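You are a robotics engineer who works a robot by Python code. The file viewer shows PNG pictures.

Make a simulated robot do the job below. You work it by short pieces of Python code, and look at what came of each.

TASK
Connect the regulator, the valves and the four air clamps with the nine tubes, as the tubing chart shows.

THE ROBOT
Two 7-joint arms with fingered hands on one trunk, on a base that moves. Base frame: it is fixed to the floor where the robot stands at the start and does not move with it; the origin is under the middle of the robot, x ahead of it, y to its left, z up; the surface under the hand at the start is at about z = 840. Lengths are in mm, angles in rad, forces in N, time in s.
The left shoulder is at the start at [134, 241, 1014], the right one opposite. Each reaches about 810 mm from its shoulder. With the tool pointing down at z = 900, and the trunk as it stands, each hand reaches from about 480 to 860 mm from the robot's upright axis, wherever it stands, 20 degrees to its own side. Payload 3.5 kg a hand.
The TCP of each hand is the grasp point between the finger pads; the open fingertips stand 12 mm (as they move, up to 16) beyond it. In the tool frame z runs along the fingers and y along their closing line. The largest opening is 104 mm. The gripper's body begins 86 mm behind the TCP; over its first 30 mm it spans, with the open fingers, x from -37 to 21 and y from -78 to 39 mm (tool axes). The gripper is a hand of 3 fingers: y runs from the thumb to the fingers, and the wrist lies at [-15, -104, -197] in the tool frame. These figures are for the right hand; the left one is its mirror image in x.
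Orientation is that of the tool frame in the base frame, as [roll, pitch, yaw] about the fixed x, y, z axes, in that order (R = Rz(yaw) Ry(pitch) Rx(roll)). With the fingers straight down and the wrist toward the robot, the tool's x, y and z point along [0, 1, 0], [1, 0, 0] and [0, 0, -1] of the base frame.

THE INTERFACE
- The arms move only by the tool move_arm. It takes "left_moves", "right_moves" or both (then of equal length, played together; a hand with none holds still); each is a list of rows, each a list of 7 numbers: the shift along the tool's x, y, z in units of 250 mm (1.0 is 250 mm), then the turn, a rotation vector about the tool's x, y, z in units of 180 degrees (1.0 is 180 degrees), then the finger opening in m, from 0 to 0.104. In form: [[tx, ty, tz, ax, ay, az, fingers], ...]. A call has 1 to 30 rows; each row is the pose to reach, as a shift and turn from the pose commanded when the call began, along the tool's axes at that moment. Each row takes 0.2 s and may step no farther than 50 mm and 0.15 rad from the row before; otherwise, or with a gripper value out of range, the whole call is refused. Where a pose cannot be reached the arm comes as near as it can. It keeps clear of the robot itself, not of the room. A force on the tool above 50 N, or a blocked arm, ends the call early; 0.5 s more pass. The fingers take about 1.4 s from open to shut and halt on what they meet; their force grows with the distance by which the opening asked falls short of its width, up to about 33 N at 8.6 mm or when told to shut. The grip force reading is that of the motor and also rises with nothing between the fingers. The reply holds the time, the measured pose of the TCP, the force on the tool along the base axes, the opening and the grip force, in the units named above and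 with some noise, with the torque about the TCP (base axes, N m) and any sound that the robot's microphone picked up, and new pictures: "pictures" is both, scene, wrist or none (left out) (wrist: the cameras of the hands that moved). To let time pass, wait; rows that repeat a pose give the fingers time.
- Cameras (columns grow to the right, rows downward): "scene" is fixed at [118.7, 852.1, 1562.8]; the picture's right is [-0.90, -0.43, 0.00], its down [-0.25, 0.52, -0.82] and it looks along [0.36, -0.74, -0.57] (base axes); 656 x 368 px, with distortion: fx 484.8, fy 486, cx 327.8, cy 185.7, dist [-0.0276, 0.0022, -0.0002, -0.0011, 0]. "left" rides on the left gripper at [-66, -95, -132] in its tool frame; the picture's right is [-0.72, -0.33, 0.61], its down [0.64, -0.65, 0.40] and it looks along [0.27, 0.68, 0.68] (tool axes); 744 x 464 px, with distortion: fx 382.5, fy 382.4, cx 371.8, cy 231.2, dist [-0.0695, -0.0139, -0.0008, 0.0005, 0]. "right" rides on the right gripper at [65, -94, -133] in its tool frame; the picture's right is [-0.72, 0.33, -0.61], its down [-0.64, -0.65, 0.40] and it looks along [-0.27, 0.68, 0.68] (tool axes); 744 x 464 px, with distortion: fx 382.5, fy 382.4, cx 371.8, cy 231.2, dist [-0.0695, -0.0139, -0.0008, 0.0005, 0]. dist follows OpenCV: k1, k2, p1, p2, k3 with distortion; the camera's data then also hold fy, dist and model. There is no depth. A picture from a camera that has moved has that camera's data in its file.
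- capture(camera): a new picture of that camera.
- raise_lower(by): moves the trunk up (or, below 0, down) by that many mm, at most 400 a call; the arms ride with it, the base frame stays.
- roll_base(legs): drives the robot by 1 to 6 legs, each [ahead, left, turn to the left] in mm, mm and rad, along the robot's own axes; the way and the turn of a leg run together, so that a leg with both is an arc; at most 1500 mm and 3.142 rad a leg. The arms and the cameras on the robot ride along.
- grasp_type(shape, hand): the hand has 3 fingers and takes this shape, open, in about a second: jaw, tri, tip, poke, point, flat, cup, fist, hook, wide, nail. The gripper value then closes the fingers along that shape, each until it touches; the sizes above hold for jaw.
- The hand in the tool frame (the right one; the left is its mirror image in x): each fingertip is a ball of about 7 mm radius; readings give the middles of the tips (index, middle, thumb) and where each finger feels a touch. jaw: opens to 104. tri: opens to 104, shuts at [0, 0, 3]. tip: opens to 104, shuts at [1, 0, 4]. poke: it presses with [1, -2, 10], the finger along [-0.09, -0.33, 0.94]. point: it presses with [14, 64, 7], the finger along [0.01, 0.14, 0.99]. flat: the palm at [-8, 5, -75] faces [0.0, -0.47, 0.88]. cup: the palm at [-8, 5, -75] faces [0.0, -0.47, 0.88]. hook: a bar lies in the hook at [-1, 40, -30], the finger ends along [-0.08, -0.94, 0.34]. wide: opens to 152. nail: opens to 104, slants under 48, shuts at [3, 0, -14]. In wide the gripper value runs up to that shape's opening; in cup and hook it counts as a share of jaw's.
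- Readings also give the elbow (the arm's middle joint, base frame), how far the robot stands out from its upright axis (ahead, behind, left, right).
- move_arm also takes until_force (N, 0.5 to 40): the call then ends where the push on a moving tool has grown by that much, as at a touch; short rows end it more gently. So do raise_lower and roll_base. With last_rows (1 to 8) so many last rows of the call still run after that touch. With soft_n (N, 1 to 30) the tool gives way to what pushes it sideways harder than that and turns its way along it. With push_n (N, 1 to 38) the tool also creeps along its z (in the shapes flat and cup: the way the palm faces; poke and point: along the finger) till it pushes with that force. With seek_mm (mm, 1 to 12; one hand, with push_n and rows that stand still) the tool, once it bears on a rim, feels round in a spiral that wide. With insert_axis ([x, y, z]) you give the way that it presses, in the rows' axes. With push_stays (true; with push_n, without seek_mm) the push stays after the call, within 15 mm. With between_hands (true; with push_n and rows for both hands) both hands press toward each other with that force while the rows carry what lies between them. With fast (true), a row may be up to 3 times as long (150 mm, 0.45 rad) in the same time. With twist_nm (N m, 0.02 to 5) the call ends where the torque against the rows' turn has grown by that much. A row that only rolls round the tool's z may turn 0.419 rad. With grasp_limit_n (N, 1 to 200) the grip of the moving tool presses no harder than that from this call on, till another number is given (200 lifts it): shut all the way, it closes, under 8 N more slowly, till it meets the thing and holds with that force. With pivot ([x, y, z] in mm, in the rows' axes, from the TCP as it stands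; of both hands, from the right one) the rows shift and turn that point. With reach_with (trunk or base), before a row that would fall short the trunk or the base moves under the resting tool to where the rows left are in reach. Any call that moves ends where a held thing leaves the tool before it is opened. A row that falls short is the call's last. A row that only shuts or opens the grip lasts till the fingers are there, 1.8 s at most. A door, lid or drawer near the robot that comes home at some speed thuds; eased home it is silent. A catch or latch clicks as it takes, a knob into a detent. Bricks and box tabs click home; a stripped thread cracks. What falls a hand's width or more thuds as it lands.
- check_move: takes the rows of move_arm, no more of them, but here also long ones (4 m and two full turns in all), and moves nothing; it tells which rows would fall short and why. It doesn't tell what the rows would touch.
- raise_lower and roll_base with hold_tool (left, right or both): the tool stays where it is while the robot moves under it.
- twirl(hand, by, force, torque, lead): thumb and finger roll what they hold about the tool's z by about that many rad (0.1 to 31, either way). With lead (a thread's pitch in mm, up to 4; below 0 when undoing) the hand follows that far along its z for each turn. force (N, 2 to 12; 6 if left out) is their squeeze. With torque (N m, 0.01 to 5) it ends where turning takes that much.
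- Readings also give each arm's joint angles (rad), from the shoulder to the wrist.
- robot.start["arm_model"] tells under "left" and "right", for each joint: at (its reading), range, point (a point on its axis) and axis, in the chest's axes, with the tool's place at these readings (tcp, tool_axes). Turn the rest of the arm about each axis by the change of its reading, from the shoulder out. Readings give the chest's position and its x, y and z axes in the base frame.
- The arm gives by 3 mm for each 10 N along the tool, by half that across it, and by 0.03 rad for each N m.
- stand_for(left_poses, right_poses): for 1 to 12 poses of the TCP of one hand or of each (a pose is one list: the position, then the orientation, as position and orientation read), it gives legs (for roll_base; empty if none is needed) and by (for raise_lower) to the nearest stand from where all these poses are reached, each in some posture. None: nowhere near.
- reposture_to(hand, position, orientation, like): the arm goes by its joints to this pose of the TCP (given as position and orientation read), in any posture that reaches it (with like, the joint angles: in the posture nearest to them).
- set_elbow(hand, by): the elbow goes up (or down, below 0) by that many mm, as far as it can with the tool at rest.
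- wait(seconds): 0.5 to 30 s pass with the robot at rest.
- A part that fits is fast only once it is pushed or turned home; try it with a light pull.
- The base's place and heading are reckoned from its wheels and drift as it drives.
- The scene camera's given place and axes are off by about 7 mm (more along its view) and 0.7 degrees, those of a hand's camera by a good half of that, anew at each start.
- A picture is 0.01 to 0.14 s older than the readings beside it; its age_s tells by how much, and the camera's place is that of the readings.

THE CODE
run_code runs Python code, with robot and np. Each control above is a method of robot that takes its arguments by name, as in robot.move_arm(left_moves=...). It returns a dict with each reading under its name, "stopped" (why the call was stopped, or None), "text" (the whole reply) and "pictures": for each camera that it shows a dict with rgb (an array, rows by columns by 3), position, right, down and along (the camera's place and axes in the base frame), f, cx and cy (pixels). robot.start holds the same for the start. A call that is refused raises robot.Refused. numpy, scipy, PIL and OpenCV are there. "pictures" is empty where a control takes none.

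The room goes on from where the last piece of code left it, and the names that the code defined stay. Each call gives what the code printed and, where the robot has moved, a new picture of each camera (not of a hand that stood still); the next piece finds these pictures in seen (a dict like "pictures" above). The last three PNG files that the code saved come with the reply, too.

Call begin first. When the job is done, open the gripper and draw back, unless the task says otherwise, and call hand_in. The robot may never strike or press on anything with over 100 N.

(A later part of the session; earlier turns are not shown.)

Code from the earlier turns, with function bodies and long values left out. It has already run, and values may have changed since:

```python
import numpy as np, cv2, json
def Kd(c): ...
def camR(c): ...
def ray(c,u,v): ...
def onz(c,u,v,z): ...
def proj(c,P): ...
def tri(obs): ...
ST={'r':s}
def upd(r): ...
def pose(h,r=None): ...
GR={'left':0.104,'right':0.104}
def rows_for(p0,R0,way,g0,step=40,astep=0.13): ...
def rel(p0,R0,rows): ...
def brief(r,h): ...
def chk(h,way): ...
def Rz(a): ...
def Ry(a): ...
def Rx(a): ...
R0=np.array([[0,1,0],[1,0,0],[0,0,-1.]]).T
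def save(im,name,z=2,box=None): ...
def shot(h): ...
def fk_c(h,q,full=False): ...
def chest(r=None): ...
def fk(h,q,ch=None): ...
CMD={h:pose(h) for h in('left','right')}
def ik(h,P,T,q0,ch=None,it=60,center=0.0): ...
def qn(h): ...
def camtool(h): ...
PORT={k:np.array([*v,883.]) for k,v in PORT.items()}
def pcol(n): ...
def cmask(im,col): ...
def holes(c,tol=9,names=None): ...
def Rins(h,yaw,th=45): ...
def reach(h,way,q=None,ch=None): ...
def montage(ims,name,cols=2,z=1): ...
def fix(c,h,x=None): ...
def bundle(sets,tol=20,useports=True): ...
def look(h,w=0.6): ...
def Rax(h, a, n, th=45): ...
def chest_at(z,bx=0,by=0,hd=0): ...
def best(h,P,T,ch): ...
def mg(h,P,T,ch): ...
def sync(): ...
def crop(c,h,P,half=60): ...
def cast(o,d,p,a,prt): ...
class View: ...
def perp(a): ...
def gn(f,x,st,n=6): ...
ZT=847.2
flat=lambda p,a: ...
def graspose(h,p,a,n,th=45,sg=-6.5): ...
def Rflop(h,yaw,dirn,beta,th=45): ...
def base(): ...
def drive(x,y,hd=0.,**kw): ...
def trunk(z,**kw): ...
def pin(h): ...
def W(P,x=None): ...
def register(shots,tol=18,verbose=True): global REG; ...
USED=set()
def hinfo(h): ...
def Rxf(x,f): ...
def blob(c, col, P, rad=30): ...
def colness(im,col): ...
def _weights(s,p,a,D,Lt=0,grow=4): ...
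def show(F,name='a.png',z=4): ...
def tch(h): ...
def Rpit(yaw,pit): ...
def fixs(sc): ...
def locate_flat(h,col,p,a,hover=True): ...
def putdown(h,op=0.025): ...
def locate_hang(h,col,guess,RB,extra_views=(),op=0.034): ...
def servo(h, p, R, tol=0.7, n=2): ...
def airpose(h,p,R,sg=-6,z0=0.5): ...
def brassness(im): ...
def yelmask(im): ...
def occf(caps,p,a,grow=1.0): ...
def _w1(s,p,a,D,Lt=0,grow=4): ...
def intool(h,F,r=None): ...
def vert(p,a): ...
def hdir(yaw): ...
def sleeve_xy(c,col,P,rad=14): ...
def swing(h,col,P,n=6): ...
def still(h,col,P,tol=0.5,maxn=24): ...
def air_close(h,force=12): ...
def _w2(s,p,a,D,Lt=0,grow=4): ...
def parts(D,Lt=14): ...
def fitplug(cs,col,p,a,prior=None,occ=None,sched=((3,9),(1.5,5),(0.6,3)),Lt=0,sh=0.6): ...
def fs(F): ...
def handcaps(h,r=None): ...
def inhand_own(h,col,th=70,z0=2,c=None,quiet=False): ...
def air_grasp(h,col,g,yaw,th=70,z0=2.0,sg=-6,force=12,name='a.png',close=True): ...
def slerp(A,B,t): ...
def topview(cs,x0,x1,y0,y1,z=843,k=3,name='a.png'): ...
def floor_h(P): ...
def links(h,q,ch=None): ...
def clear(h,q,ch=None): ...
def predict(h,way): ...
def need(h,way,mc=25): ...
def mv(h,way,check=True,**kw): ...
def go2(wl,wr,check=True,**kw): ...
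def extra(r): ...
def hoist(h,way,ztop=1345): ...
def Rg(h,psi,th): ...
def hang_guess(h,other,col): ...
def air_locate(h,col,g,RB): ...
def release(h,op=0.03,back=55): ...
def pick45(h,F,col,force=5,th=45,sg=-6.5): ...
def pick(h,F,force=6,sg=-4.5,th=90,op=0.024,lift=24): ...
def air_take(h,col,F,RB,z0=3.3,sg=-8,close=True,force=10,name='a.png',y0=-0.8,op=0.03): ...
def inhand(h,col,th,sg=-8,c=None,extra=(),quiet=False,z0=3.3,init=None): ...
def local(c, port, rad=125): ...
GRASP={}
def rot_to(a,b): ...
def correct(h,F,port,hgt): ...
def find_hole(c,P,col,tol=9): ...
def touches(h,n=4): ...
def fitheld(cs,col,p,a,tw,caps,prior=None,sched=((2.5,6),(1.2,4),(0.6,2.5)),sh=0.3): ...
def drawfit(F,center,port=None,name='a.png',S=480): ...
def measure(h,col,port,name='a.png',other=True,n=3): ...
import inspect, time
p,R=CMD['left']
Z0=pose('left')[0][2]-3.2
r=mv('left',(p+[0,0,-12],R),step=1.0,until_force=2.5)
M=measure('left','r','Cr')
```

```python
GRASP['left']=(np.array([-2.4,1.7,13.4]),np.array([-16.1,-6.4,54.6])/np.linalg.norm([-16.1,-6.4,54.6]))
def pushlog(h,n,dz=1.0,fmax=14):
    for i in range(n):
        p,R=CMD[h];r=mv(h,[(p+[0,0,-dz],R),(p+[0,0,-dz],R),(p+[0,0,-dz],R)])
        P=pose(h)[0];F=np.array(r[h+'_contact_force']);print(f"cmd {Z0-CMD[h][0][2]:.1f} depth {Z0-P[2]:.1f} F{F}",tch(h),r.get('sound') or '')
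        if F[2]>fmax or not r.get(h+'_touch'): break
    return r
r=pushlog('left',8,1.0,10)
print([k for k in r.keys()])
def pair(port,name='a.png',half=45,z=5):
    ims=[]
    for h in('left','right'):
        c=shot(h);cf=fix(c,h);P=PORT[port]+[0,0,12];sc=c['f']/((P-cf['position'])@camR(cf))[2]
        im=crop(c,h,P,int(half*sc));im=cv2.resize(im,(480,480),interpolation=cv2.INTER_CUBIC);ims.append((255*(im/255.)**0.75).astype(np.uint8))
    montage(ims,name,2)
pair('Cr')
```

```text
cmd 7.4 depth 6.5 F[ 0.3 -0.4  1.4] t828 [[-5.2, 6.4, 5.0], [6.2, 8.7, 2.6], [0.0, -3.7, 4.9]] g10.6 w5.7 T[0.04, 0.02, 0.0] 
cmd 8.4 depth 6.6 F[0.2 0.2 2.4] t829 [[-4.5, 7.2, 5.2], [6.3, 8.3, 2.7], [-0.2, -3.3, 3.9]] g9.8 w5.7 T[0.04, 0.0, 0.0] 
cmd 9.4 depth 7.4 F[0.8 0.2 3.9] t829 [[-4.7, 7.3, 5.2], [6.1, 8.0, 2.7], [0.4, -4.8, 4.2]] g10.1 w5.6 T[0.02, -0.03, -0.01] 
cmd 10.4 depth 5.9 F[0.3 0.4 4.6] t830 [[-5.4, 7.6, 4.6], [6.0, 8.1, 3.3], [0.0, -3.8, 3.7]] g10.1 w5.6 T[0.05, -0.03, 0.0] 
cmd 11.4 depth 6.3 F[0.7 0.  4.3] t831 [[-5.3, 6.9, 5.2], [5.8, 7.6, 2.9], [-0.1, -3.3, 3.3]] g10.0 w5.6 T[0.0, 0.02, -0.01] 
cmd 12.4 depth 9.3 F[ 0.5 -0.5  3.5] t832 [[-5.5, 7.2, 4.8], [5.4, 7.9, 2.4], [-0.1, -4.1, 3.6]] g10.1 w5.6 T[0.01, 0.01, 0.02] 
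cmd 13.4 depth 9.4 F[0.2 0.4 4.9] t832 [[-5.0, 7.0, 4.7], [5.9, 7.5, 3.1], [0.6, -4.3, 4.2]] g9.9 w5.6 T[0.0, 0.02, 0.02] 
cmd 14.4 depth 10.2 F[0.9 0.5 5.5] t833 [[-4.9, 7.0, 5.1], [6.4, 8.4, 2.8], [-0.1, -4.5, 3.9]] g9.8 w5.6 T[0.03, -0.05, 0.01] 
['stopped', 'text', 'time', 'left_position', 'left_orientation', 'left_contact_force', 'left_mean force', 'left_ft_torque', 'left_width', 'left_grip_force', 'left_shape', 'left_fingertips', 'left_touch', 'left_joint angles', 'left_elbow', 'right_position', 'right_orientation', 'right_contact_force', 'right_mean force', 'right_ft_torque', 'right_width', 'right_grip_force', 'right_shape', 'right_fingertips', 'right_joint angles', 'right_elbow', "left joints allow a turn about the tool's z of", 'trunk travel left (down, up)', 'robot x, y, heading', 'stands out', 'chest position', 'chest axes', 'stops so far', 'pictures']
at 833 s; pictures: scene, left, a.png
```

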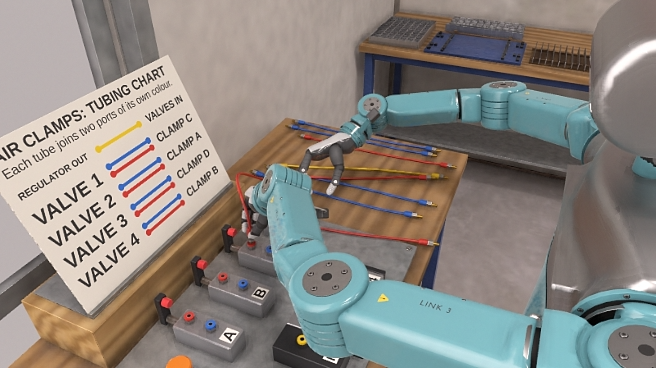

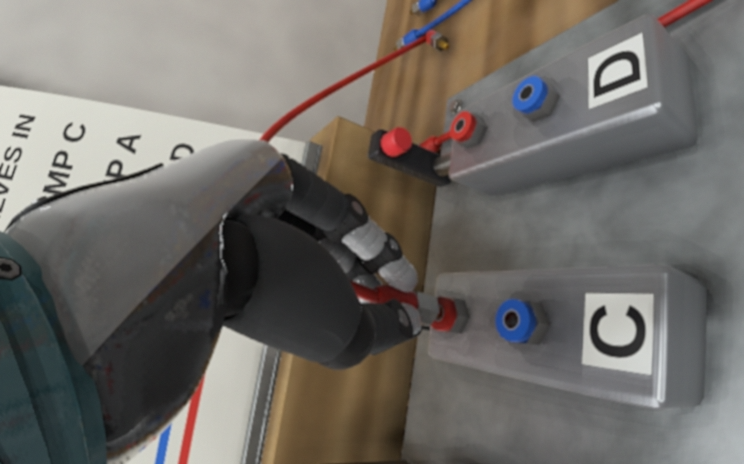

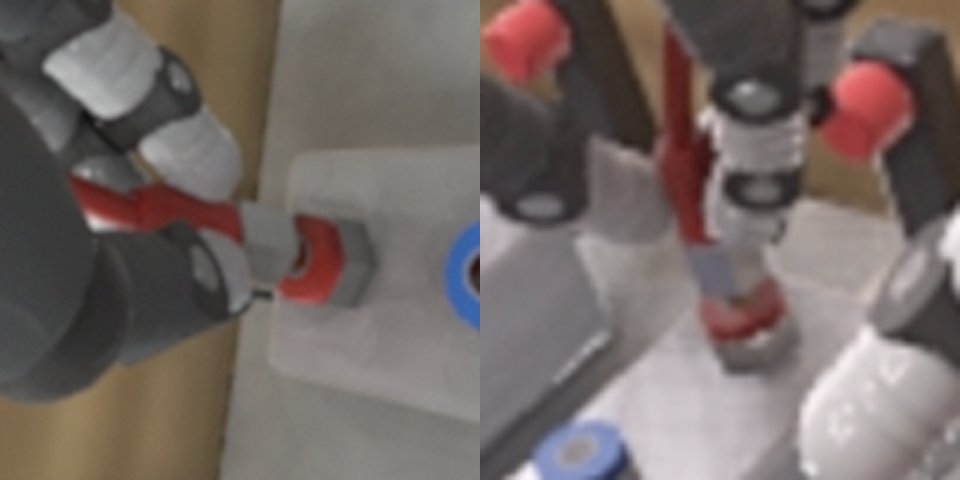

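```python
r=pushlog('left',10,1.0,12)
pair('Cr')
```

```text
cmd 15.4 depth 10.7 F[0.8 2.  7.2] t834 [[-4.3, 7.0, 4.5], [6.3, 8.5, 3.3], [0.4, -3.9, 4.2]] g10.1 w5.6 T[0.01, 0.02, 0.0] 
cmd 16.4 depth 10.9 F[-0.1  1.4  8.1] t834 [[-4.5, 7.3, 5.1], [6.5, 8.2, 2.8], [1.5, -3.3, 4.7]] g9.0 w5.6 T[0.02, -0.02, 0.03] 
cmd 17.4 depth 11.0 F[-0.1  1.3  7.8] t835 [[-5.0, 6.6, 4.9], [5.8, 8.1, 3.3], [1.4, -4.2, 4.4]] g10.3 w5.7 T[0.0, -0.03, 0.0] 
cmd 18.4 depth 11.0 F[0.2 0.3 8.4] t836 [[-4.8, 7.0, 4.4], [6.6, 8.1, 2.7], [1.0, -4.0, 4.6]] g9.5 w5.7 T[0.03, -0.04, -0.03] 
cmd 19.4 depth 12.1 F[-1.5  0.2  9.4] t837 [[-5.3, 7.5, 5.1], [6.6, 7.4, 2.2], [1.0, -4.3, 4.6]] g10.0 w5.7 T[0.01, 0.0, -0.01] 
cmd 20.4 depth 12.5 F[-1.2  2.4 10.9] t837 [[-5.3, 6.2, 4.2], [6.8, 8.1, 3.8], [1.2, -4.2, 3.1]] g10.0 w5.7 T[0.0, -0.01, 0.0] 
cmd 21.4 depth 13.9 F[-1.2  0.4 11.9] t838 [[-4.9, 6.7, 3.5], [6.5, 7.9, 3.6], [1.0, -3.8, 3.2]] g10.1 w5.7 T[0.01, -0.02, 0.02] 
  ! left 9.5 0.008 None [575.6 248.4 929.3] [1.497, 0.012, -1.499, 0.944, 0.857, -0.812, 0.267]
Traceback (most recent call last):
  File "code111", line 2, in <module>
    r=pushlog('left',10,1.0,12)
  File "code110", line 5, in pushlog
    p,R=CMD[h];r=mv(h,[(p+[0,0,-dz],R),(p+[0,0,-dz],R),(p+[0,0,-dz],R)])
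                 ~~^^^^^^^^^^^^^^^^^^^^^^^^^^^^^^^^^^^^^^^^^^^^^^^^^^^^^
  File "code79", line 12, in mv
    r=_mv(h,way,**kw);m=clear(h,qn(h))
  File "code56", line 17, in mv
    if strict: raise RuntimeError('move fell short')
               ^^^^^^^^^^^^^^^^^^^^^^^^^^^^^^^^^^^^^
RuntimeError: move fell short
at 839 s; pictures: scene, left
```

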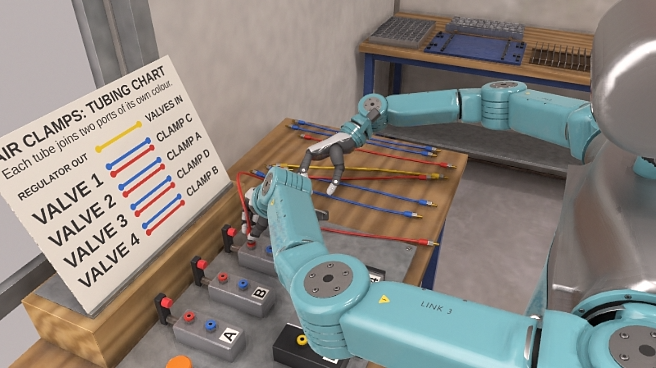

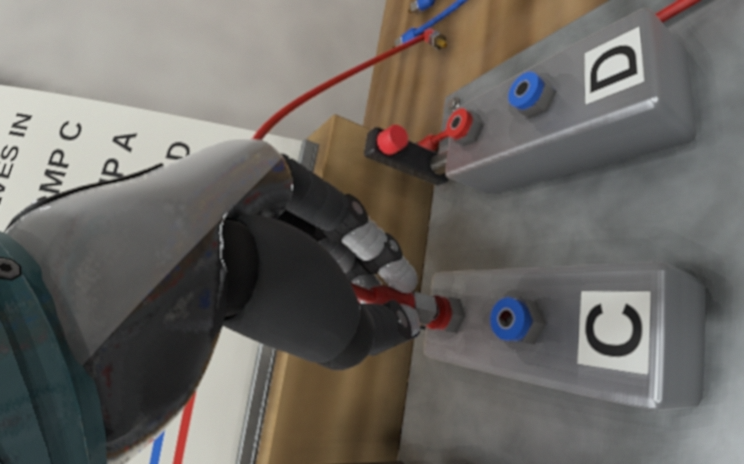

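```python
print(ST['r']['text'])
r=upd(robot.wait(seconds=1));print(brief(r,'left'),tch('left'),extra(r))
pair('Cr',half=30)
```

```text
time: 838.7
left_position: [575.6, 248.4, 929.3]
left_orientation: [3.016, -0.325, 0.821]
left_contact_force: [-2.8, 1.5, 13.1]
left_mean force: [-2.28, 1.74, 12.85]
left_ft_torque: [0.0, 0.0, 0.04]
left_width: 5.8
left_grip_force: 9.7
left_shape: tri
left_fingertips: [[-8.5, 9.6, 4.0], [9.2, 11.4, 4.2], [1.0, -8.7, 2.5]]
left_touch: [[-5.2, 6.8, 4.3], [6.8, 7.3, 3.7], [0.6, -3.7, 3.4]]
left_joint angles: [1.497, 0.012, -1.499, 0.944, 0.857, -0.812, 0.267]
left_elbow: [264.1, 508.0, 1130.7]
right_position: [488.1, 111.2, 974.4]
right_orientation: [3.14, -0.958, 1.916]
right_contact_force: [0.5, -0.4, 0.5]
right_mean force: [-0.24, 0.18, -0.36]
right_ft_torque: [-0.01, -0.01, -0.01]
right_width: 30.9
right_grip_force: 0.1
right_shape: tri
right_fingertips: [[9.0, 22.0, 3.1], [-9.1, 21.7, 3.1], [0.1, -23.1, 2.8]]
right_joint angles: [1.361, 0.843, -1.379, 1.201, 2.442, -0.84, -0.155]
right_elbow: [180.7, -153.1, 1120.2]
left joints allow a turn about the tool's z of: [0.349, -1.047]
trunk travel left (down, up): [-289.0, 465.0]
robot x, y, heading: [-102.0, 290.7, 0.005]
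stands out: [714.0, 240.0, 295.0, 512.0]
chest position: [-52.6, 293.2, 1195.1]
chest axes: [[0.9908, 0.0042, -0.1352], [-0.0042, 1.0, -0.0002], [0.1352, 0.0008, 0.9908]]
stops so far: 1
t840 left p[575.6 248.4 929.2] F[-1.7  1.6 12.6] w5.6 g9.5 stop:None t840 [[-5.4, 6.8, 4.4], [6.2, 8.5, 3.0], [0.7, -4.1, 2.7]] g9.5 w5.6 T[0.02, 0.02, -0.01] ['left_mean force: [-2.37, 1.58, 12.65]', 'left_touch: [[-5.4, 6.8, 4.4], [6.2, 8.5, 3.0], [0.7, -4.1, 2.7]]', 'right_mean force: [0.17, 0.03, -0.06]']
at 840 s; pictures: scene, a.png
```

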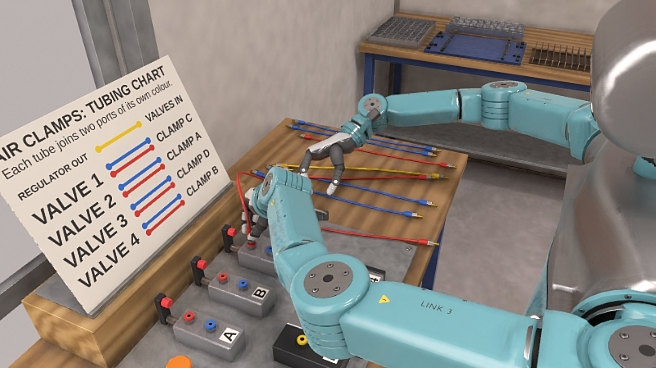

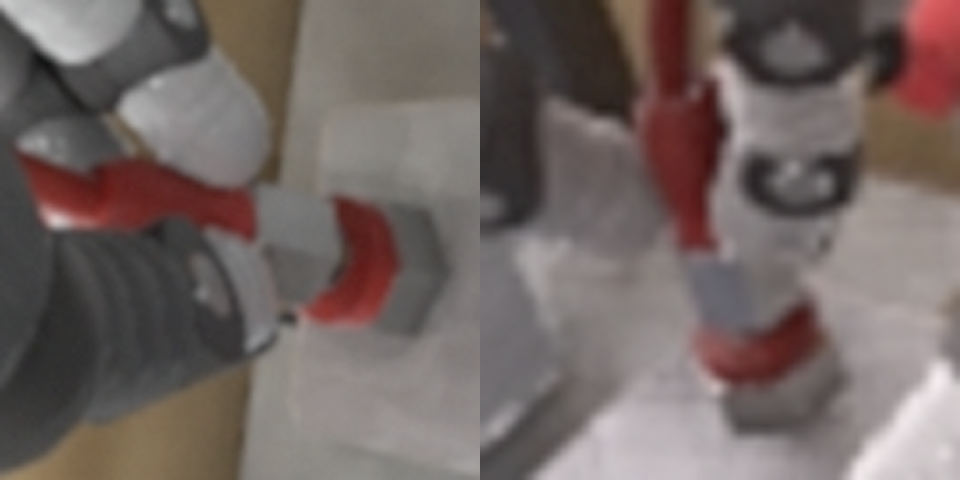

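```python
CMD['left']=(np.array([573.8,247.8,Z0-22.4]),CMD['left'][1])
def raw(h,way,**kw):
    rows=[(np.array(w[0],float),w[1],w[2] if len(w)>2 else GR[h]) for w in way]
    r=upd(robot.move_arm(**{h+'_moves':rel(*CMD[h],rows)},pictures='none',**kw));CMD[h]=rows[-1][:2];GR[h]=rows[-1][2];return r
def oth(r): return [l for l in extra(r) if 'allow a turn' not in l and '_touch' not in l and 'mean force' not in l]
def pushlog(h,n,dz=1.0,fmax=14):
    for i in range(n):
        p,R=CMD[h];r=raw(h,[(p+[0,0,-dz],R)]*4)
        P=pose(h)[0];F=np.array(r[h+'_mean force']);print(f"cmd {Z0-CMD[h][0][2]:.1f} depth {Z0-P[2]:.1f} F{F}",tch(h),oth(r))
        if abs(F[2])>fmax or not r.get(h+'_touch') or r['stopped']: break
    return r
r=pushlog('left',8,1.0,17.5)
pair('Cr',half=30)
```

```text
cmd 23.4 depth 13.3 F[-1.8  1.6 12. ] t841 [[-4.9, 6.8, 3.6], [6.9, 8.8, 2.8], [0.3, -4.4, 2.9]] g10.2 w5.6 T[0.0, 0.01, 0.05] []
cmd 24.4 depth 15.3 F[-1.1  2.  12.6] t842 [[-5.2, 6.8, 4.0], [7.5, 7.5, 2.8], [1.0, -3.2, 2.8]] g9.6 w5.6 T[0.05, -0.02, 0.03] []
cmd 25.4 depth 15.3 F[-1.5  2.1 12.4] t842 [[-5.5, 7.2, 5.0], [6.9, 8.1, 2.9], [0.7, -4.0, 2.8]] g10.3 w6.0 T[0.01, -0.05, 0.01] []
cmd 26.4 depth 15.7 F[-1.1  2.3 12.9] t843 [[-5.5, 7.0, 4.8], [5.7, 8.3, 3.2], [1.1, -3.8, 3.0]] g10.7 w6.0 T[0.0, -0.04, 0.0] []
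cmd 27.4 depth 18.1 F[-2.1  1.6 11.1] t844 [[-4.3, 6.7, 5.2], [6.8, 8.5, 3.0], [0.8, -4.0, 2.9]] g9.8 w6.0 T[0.02, 0.01, -0.01] ['heard: snap']
cmd 28.4 depth 19.3 F[-3.5  2.6 11.2] t845 [[-5.5, 6.3, 5.3], [6.6, 8.4, 2.4], [0.7, -3.8, 4.5]] g9.8 w6.0 T[0.01, 0.02, 0.02] []
cmd 29.4 depth 19.3 F[-2.5  2.6 12.2] t846 [[-5.5, 6.4, 4.6], [7.2, 8.1, 2.2], [1.2, -4.1, 3.0]] g10.2 w6.0 T[0.03, -0.01, 0.02] []
cmd 30.4 depth 19.4 F[-3.1  2.5 13.2] t847 [[-5.2, 5.4, 5.0], [7.6, 8.4, 2.7], [1.4, -4.3, 3.7]] g10.5 w6.0 T[0.0, -0.01, 0.0] []
at 847 s; pictures: scene, left, a.png
```

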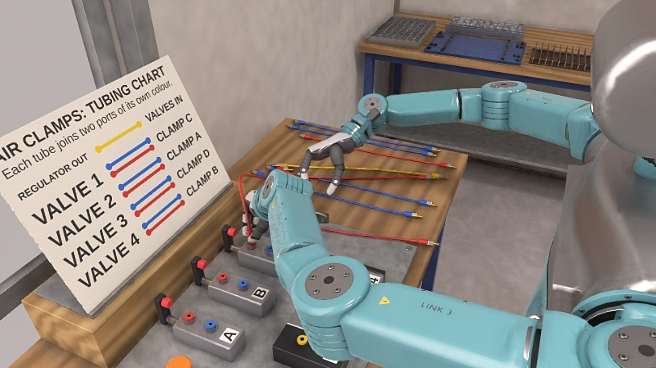

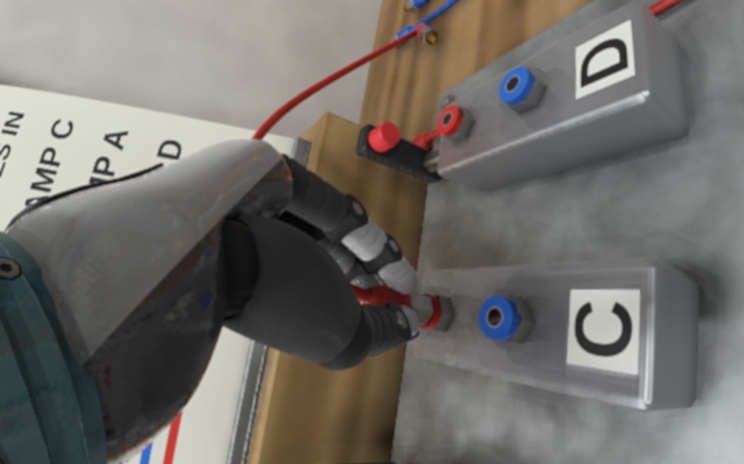

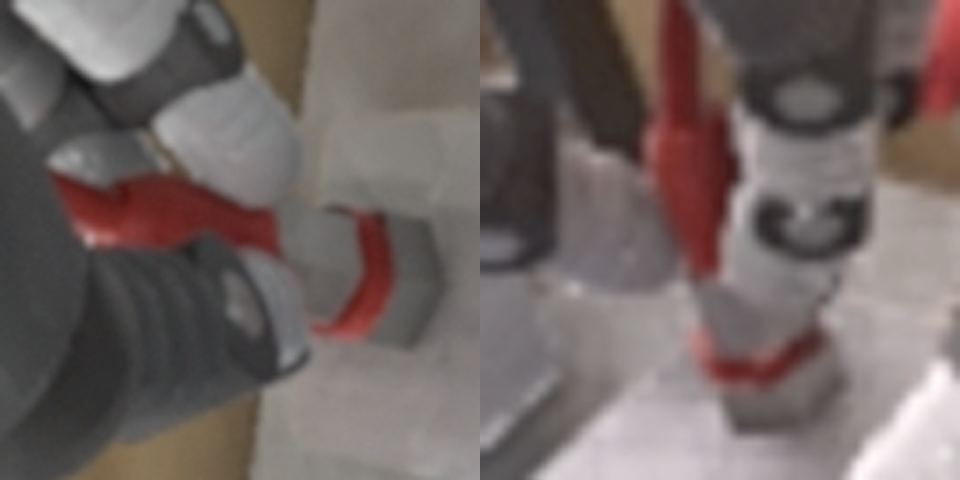

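```python
p,R=CMD['left']
r=raw('left',[(p+[0,0,k*2.5],R) for k in range(1,5)]+[(p+[0,0,10],R)]*3);print(brief(r,'left'),r['left_mean force'])
r=pushlog('left',6,-1.2,3.5)
pair('Cr',half=30)
```

```text
t848 left p[573.9 248.1 923.4] F[-0.1 -0.2  0.4] w5.6 g9.8 stop:None [-0.57, -0.19, 0.51]
cmd 19.2 depth 18.7 F[-0.8 -0.5 -2.3] t849 [[-5.2, 7.0, 4.9], [5.3, 7.9, 3.1], [0.9, -4.3, 2.8]] g10.4 w5.5 T[-0.02, 0.03, -0.03] []
cmd 18.0 depth 17.4 F[-1.2  0.5 -4.7] t850 [[-5.3, 7.2, 5.0], [5.7, 8.2, 3.1], [1.1, -3.5, 3.5]] g9.8 w5.1 T[0.02, 0.03, -0.01] []
at 850 s; pictures: scene, a.png
```

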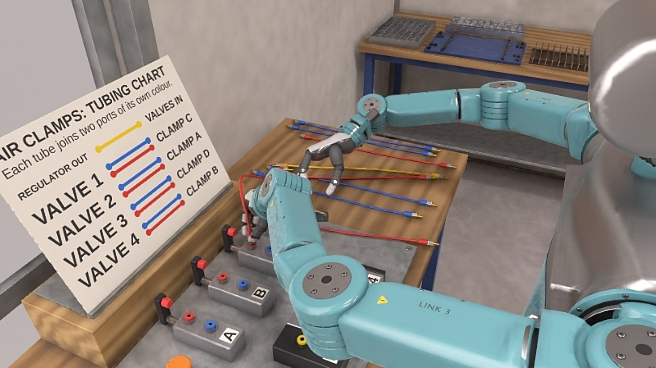

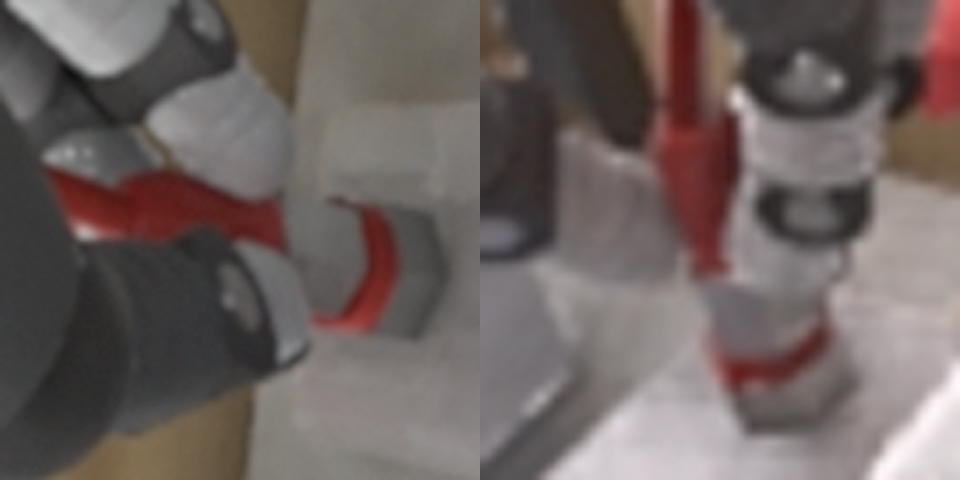

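```python
USED.add('Cr')
p,R=CMD['left'];raw('left',[(p+[0,0,-2],R)]*2)
p,R=CMD['left'];r=mv('left',[(p,R,0.03),(p,R,0.03)],strict=False);print(brief(r,'left'))
r=mv('left',[(p+[0,0,8],R),(p+[-22,-18,20],R),(p+[-70,-10,70],R),(p+[-110,30,130],R)],step=12);print(brief(r,'left'),oth(r))
upd(robot.wait(seconds=1))
montage([shot('left'),shot('right')],'b.png',2)
save(shot('scene'),'c.png',2)
```

```text
t852 left p[574.  249.  924.6] F[-0.1  0.7  0. ] w31.8 g0.1 stop:None
t856 left p[ 466.8  277.6 1053.4] F[ 0.6 -1.2 -0.3] w32.1 g0.1 stop:None []
at 857 s; pictures: scene, left, b.png, c.png
```

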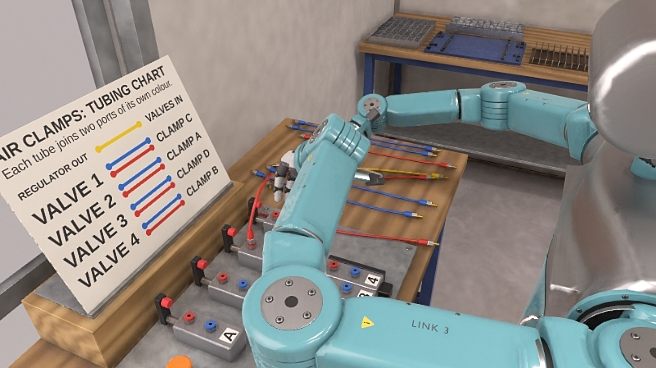

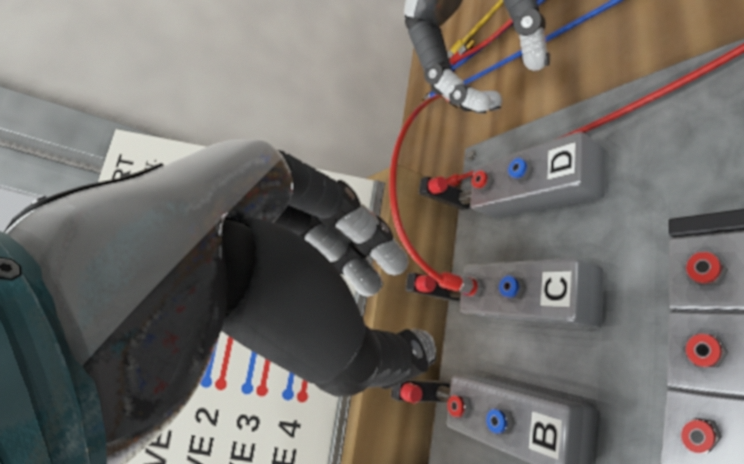

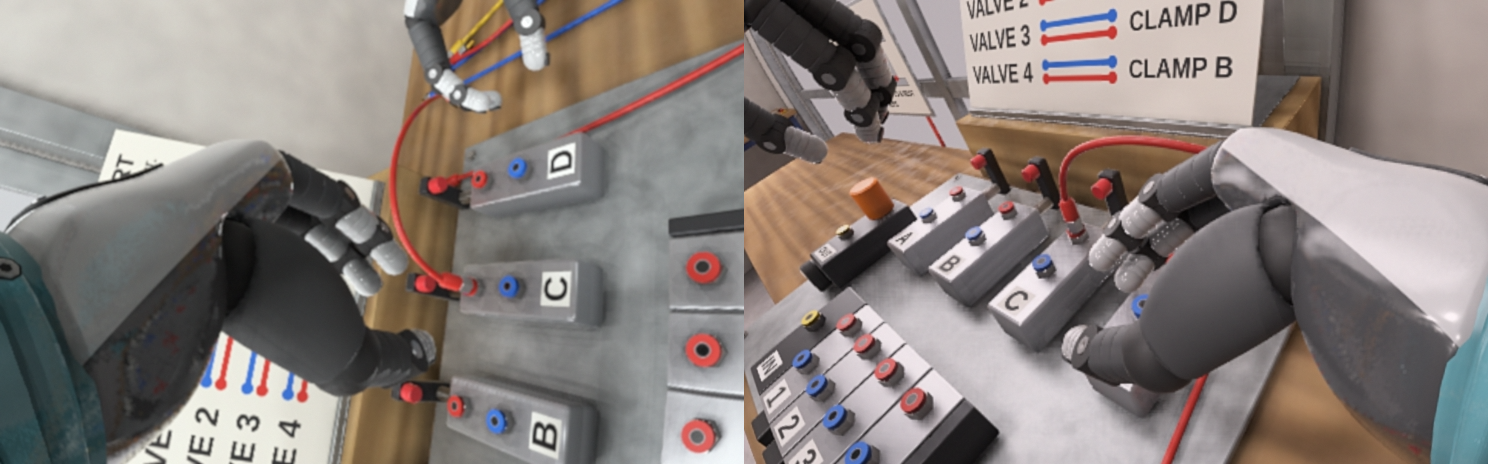

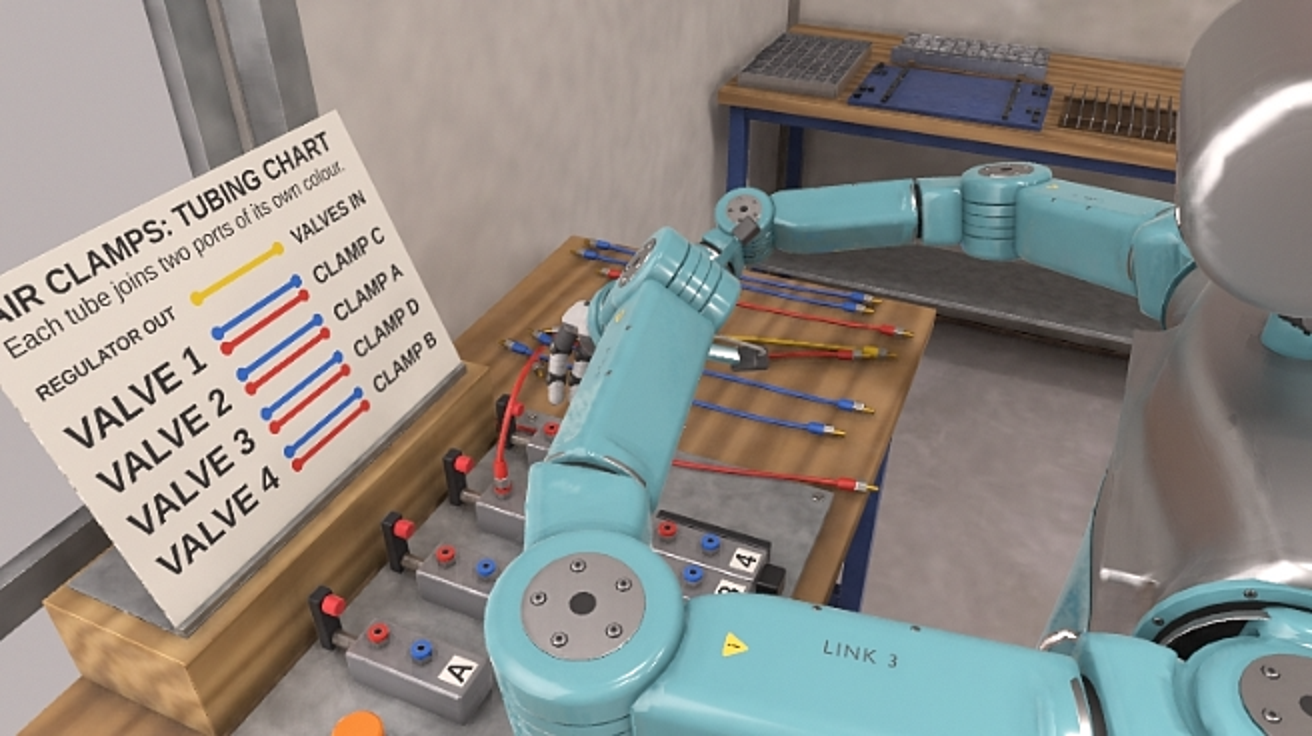

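```python
p,R=CMD['right']
mv('right',[(p+[-30,-40,60],R),(np.array([500,-40,1050.]),Rpit(-10,10))]);cR=fix(look('right'),'right')
topview([cR],560,860,-260,160,z=847,k=2.2,name='a.png')
print(R0, pose('right'))
```

```text
[[ 0.  1.  0.]
 [ 1.  0.  0.]
 [ 0.  0. -1.]] (array([ 499.1,  -39. , 1049.5]), array([[ 0.2,  1. ,  0.2],
       [ 1. , -0.2, -0. ],
       [-0. ,  0.2, -1. ]]))
at 861 s; pictures: scene, right, a.png
```

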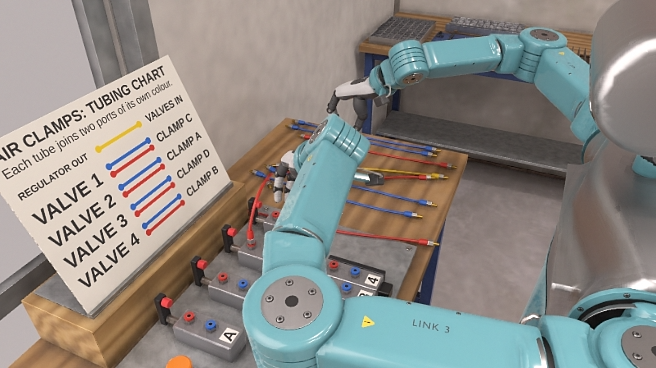

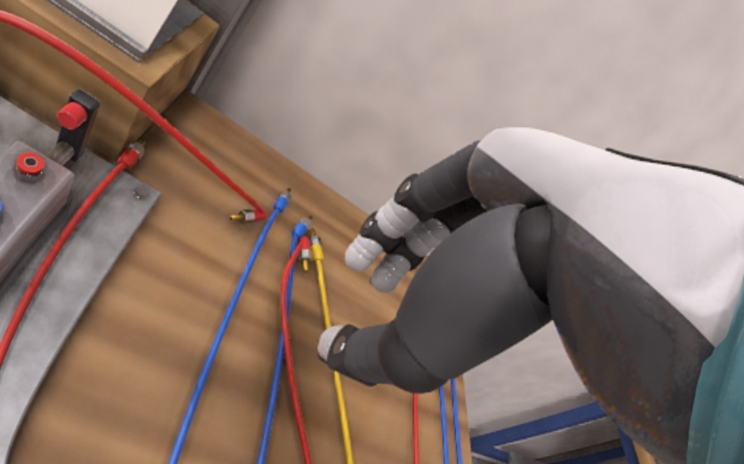

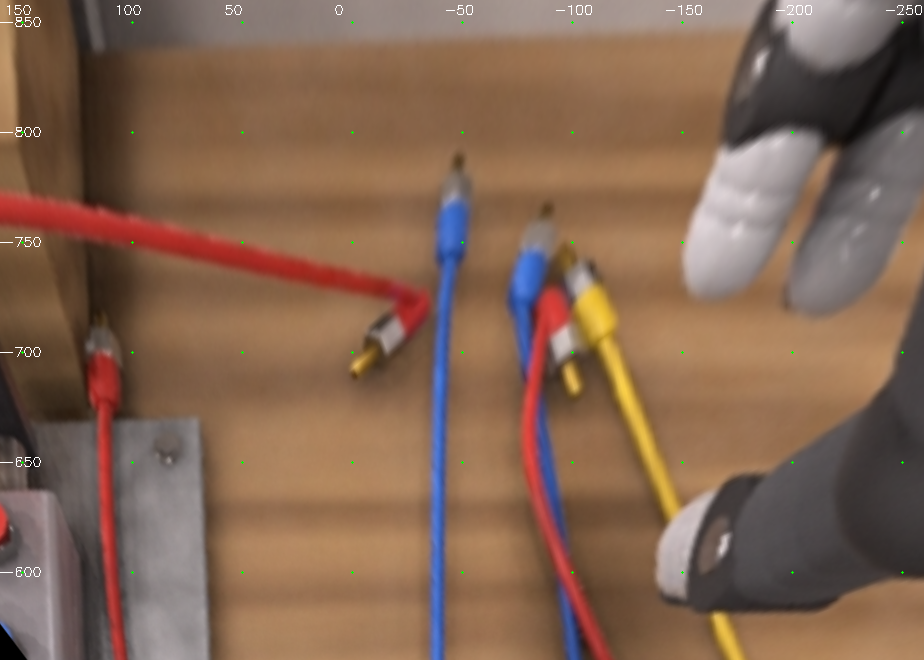

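```python
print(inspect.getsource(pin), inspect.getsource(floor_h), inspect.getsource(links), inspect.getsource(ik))
b=blob(cR,'r',np.array([720,-28,847.]),12);P0=onz(cR,b[0],b[1],ZT+1);a=np.array([-.75,.65,0])
F=fitplug([cR],'r',P0+a*9,a,flat);print(fs(F));show(F)
gp,gR=graspose('right',F['p'],F['a'],[0,0,-1],90,-4.5)
print('pick')
for bx in(0,-50,-100):
  for z in(1075,1130,1190):
    print(bx,z,[mg('right',gp,gR,chest_at(z,bx,by)) for by in(100,200,300,400,500)])
print('insert r1')
for yaw in(0,15,30,45):
  for bx in(-200,-280,-360):
    for z in(1100,1190):
      gp,gR=graspose('right',PORT['r1']+[0,0,15],[0,0,-1],hdir(yaw),88,-4.5)
      print(yaw,bx,z,[mg('right',gp,gR,chest_at(z,bx,by)) for by in(200,300,400,500,600,700)])
```

```text
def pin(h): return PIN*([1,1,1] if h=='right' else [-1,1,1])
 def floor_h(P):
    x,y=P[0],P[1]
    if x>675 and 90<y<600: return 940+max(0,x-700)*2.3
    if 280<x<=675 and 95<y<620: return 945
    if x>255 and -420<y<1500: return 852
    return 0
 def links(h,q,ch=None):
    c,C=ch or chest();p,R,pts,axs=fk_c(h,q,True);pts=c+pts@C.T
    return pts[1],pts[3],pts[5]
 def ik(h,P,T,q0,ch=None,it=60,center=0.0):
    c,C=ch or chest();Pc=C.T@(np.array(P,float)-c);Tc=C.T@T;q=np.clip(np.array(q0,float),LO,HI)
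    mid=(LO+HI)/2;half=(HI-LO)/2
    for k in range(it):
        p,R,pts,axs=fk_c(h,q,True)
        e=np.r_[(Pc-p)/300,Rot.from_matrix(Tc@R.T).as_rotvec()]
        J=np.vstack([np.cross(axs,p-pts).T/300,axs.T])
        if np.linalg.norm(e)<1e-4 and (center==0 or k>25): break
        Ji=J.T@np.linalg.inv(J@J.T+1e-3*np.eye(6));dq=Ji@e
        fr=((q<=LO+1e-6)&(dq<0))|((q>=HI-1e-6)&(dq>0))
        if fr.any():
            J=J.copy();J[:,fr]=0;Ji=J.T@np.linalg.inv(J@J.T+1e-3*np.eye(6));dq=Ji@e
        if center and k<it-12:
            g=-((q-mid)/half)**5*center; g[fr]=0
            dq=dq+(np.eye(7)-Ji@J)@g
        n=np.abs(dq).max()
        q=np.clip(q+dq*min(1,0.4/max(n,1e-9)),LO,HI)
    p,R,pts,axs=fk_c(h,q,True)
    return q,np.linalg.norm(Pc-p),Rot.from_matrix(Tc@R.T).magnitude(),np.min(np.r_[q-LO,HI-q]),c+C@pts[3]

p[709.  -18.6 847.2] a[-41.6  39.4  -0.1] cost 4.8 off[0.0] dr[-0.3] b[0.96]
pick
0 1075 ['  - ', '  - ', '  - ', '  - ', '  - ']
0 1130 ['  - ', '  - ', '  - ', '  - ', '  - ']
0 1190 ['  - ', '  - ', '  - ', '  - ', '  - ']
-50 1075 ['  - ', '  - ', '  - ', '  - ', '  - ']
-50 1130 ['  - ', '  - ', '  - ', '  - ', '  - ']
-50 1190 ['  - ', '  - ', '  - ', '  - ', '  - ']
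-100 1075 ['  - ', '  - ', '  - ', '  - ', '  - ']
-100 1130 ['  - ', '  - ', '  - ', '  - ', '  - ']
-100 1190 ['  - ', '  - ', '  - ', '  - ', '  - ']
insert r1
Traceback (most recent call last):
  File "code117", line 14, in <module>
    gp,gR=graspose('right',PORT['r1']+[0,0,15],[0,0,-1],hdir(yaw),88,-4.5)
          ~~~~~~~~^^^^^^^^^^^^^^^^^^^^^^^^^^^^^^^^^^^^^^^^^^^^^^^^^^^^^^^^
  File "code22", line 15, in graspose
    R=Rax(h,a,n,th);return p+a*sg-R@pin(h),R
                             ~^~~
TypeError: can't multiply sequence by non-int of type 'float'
at 861 s; pictures: a.png
```

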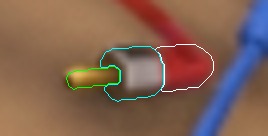

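```python
DOWN=np.array([0,0,-1.])
print('pick')
for h,sgn in(('right',-1),('left',1)):
  gp,gR=graspose(h,F['p'],F['a'],[0,0,-1],90*sgn,-4.5)
  for bx in(0,-60):
    for z in(1075,1130,1190):
      print(h,sgn,bx,z,[mg(h,gp,gR,chest_at(z,bx,by)) for by in(-400,-300,-200,-100,0,100,200,300)])
print('insert r1')
for yaw in(0,15,30,45):
  for bx in(-200,-280,-360):
    for z in(1100,1190):
      gp,gR=graspose('right',PORT['r1']+[0,0,15],DOWN,hdir(yaw),88,-4.5)
      print(yaw,bx,z,[mg('right',gp,gR,chest_at(z,bx,by)) for by in(200,300,400,500,600,700)])
```

```text
pick
right -1 0 1075 ['  - ', '  - ', '  - ', '  - ', '  - ', '  - ', '  - ', '  - ']
right -1 0 1130 ['  - ', '  - ', '  - ', '  - ', '  - ', '  - ', '  - ', '  - ']
right -1 0 1190 ['  - ', '  - ', '  - ', '  - ', '  - ', '  - ', '  - ', '  - ']
right -1 -60 1075 ['  - ', '  - ', '  - ', '  - ', '  - ', '  - ', '  - ', '  - ']
right -1 -60 1130 ['  - ', '  - ', '  - ', '  - ', '  - ', '  - ', '  - ', '  - ']
right -1 -60 1190 ['  - ', '  - ', '  - ', '  - ', '  - ', '  - ', '  - ', '  - ']
left 1 0 1075 ['0.67', '0.57', '0.46', '0.32', '  - ', '  - ', '  - ', '  - ']
left 1 0 1130 ['0.80', '0.68', '0.54', '  - ', '  - ', '  - ', '  - ', '  - ']
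left 1 0 1190 ['0.16', '0.36', '  - ', '  - ', '  - ', '  - ', '  - ', '  - ']
left 1 -60 1075 ['0.28', '0.43', '  - ', '  - ', '  - ', '  - ', '  - ', '  - ']
left 1 -60 1130 ['  - ', '  - ', '  - ', '  - ', '  - ', '  - ', '  - ', '  - ']
left 1 -60 1190 ['  - ', '  - ', '  - ', '  - ', '  - ', '  - ', '  - ', '  - ']
insert r1
0 -200 1100 ['  - ', '0.00', '0.14', '0.30', '0.39', '0.38']
0 -200 1190 ['  - ', '  - ', '0.00', '0.05', '0.12', '0.26']
0 -280 1100 ['  - ', '  - ', '0.11', '0.30', '0.36', '0.37']
0 -280 1190 ['  - ', '  - ', '0.00', '0.14', '0.07', '0.11']
0 -360 1100 ['  - ', '  - ', '0.00', '0.25', '0.35', '0.34']
0 -360 1190 ['  - ', '  - ', '  - ', '  - ', '0.06', '0.00']
15 -200 1100 ['  - ', '0.08', '0.27', '0.36', '0.36', '0.36']
15 -200 1190 ['  - ', '0.00', '0.31', '0.42', '0.26', '0.29']
15 -280 1100 ['  - ', '0.04', '0.23', '0.33', '0.35', '0.52']
15 -280 1190 ['  - ', '  - ', '0.00', '0.37', '0.26', '0.23']
15 -360 1100 ['  - ', '  - ', '0.11', '0.28', '0.30', '0.39']
15 -360 1190 ['  - ', '  - ', '  - ', '0.29', '0.28', '0.26']
30 -200 1100 ['0.00', '0.21', '0.32', '0.38', '0.33', '0.40']
30 -200 1190 ['  - ', '0.00', '0.19', '0.18', '0.45', '0.69']
30 -280 1100 ['  - ', '0.17', '0.28', '0.35', '0.58', '0.69']
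30 -280 1190 ['  - ', '0.00', '0.37', '0.10', '0.35', '0.66']
30 -360 1100 ['  - ', '0.06', '0.22', '0.29', '0.52', '0.75']
30 -360 1190 ['  - ', '  - ', '0.23', '0.08', '0.31', '0.63']
45 -200 1100 ['0.12', '0.26', '0.38', '0.37', '0.39', '0.53']
45 -200 1190 ['  - ', '0.20', '0.21', '0.51', '0.76', '0.90']
45 -280 1100 ['0.07', '0.21', '0.34', '0.61', '0.69', '0.83']
45 -280 1190 ['  - ', '0.00', '0.15', '0.48', '0.77', '1.23']
45 -360 1100 ['  - ', '0.12', '0.27', '0.55', '0.82', '1.13']
45 -360 1190 ['  - ', '  - ', '0.16', '0.42', '0.82', '0.64']
at 861 s; pictures: none, as the robot has not moved
```

```python
F0=F
mv('left',(np.array([440,330,1090.]),Rpit(10,10)))
drive(-100,-280);trunk(1125);drive(-10,-280)
print(pose('left')[0],pose('right')[0],clear('left',qn('left')),clear('right',qn('right')))
gp,gR=graspose('left',F0['p'],F0['a'],DOWN,90,-4.5)
mv('left',[(np.array([600,-120,1010.]),slerp(CMD['left'][1],gR,0.6))]);c=fix(look('left'),'left')
topview([c],560,860,-260,160,z=847,k=2.2,name='a.png')
```

```text
base [-99.6, -267.7, -0.006] None []
chest [-30.2, -266.2, 1126.5] None
base [-11.1, -273.6, 0.007] None []
[ 531.2 -239.6 1025.1] [ 586.3 -609.5  979.6] 172.7838372045196 1004.2607033431304
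at 871 s; pictures: scene, right, left, a.png
```

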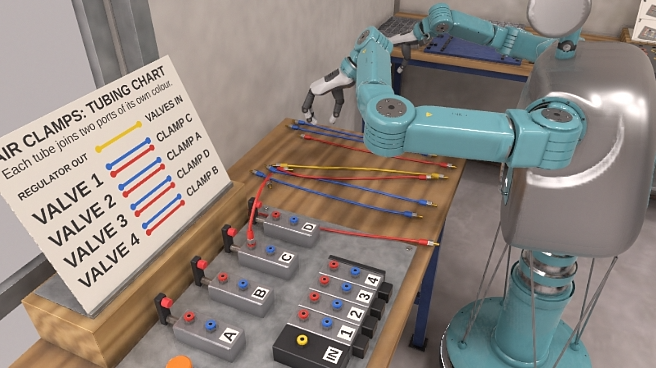

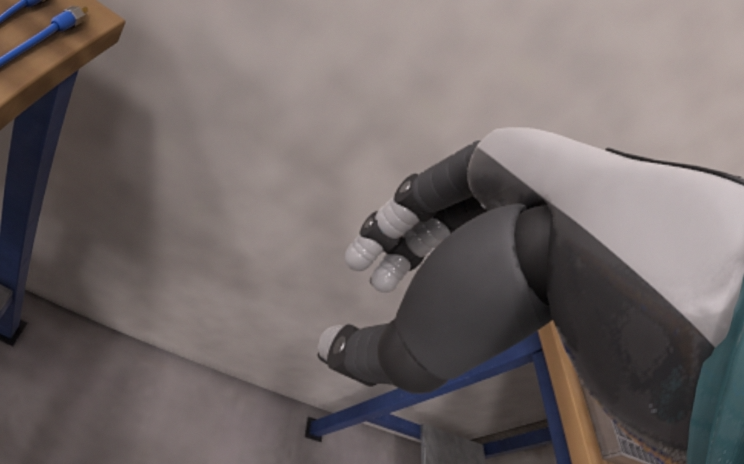

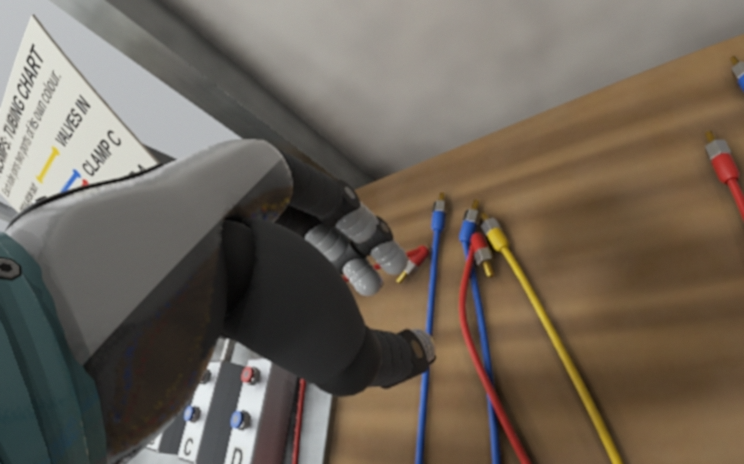

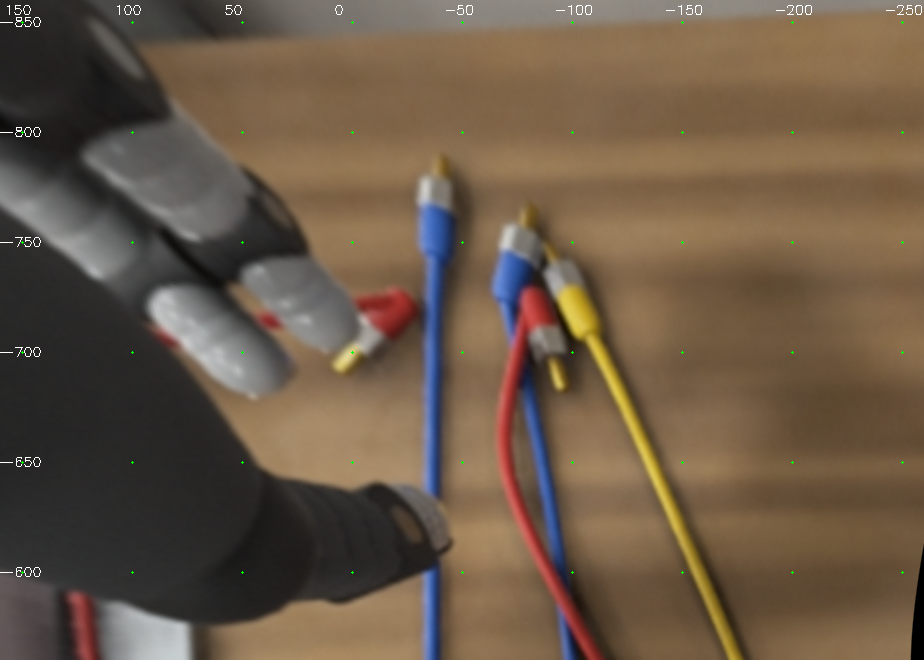

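```python
mv('left',[(np.array([500,-100,1060.]),Rpit(10,10))])
drive(-70,-270);trunk(1165)
mv('right',(np.array([430,-480,1060.]),Rpit(0,10)))
drive(-70,70)
go2((np.array([500,300,1060.]),Rpit(0,10)),(np.array([500,-20,1060.]),Rpit(0,10)))
upd(robot.wait(seconds=.6));cL=fix(shot('left'),'left');cR=fix(shot('right'),'right');register([cL,cR]);print(PORT['Cr'])
montage([cL,cR],'b.png',2)
```

```text
base [-77.6, -273.3, 0.005] None []
chest [-12.9, -275.2, 1163.9] None
base [-65.3, 68.6, -0.002] None []
REG [-6.95, 15.07, 0.32, 1.32] n 7 rms 1.53
[575.3 256.8 903.9]
at 881 s; pictures: scene, right, left, b.png
```

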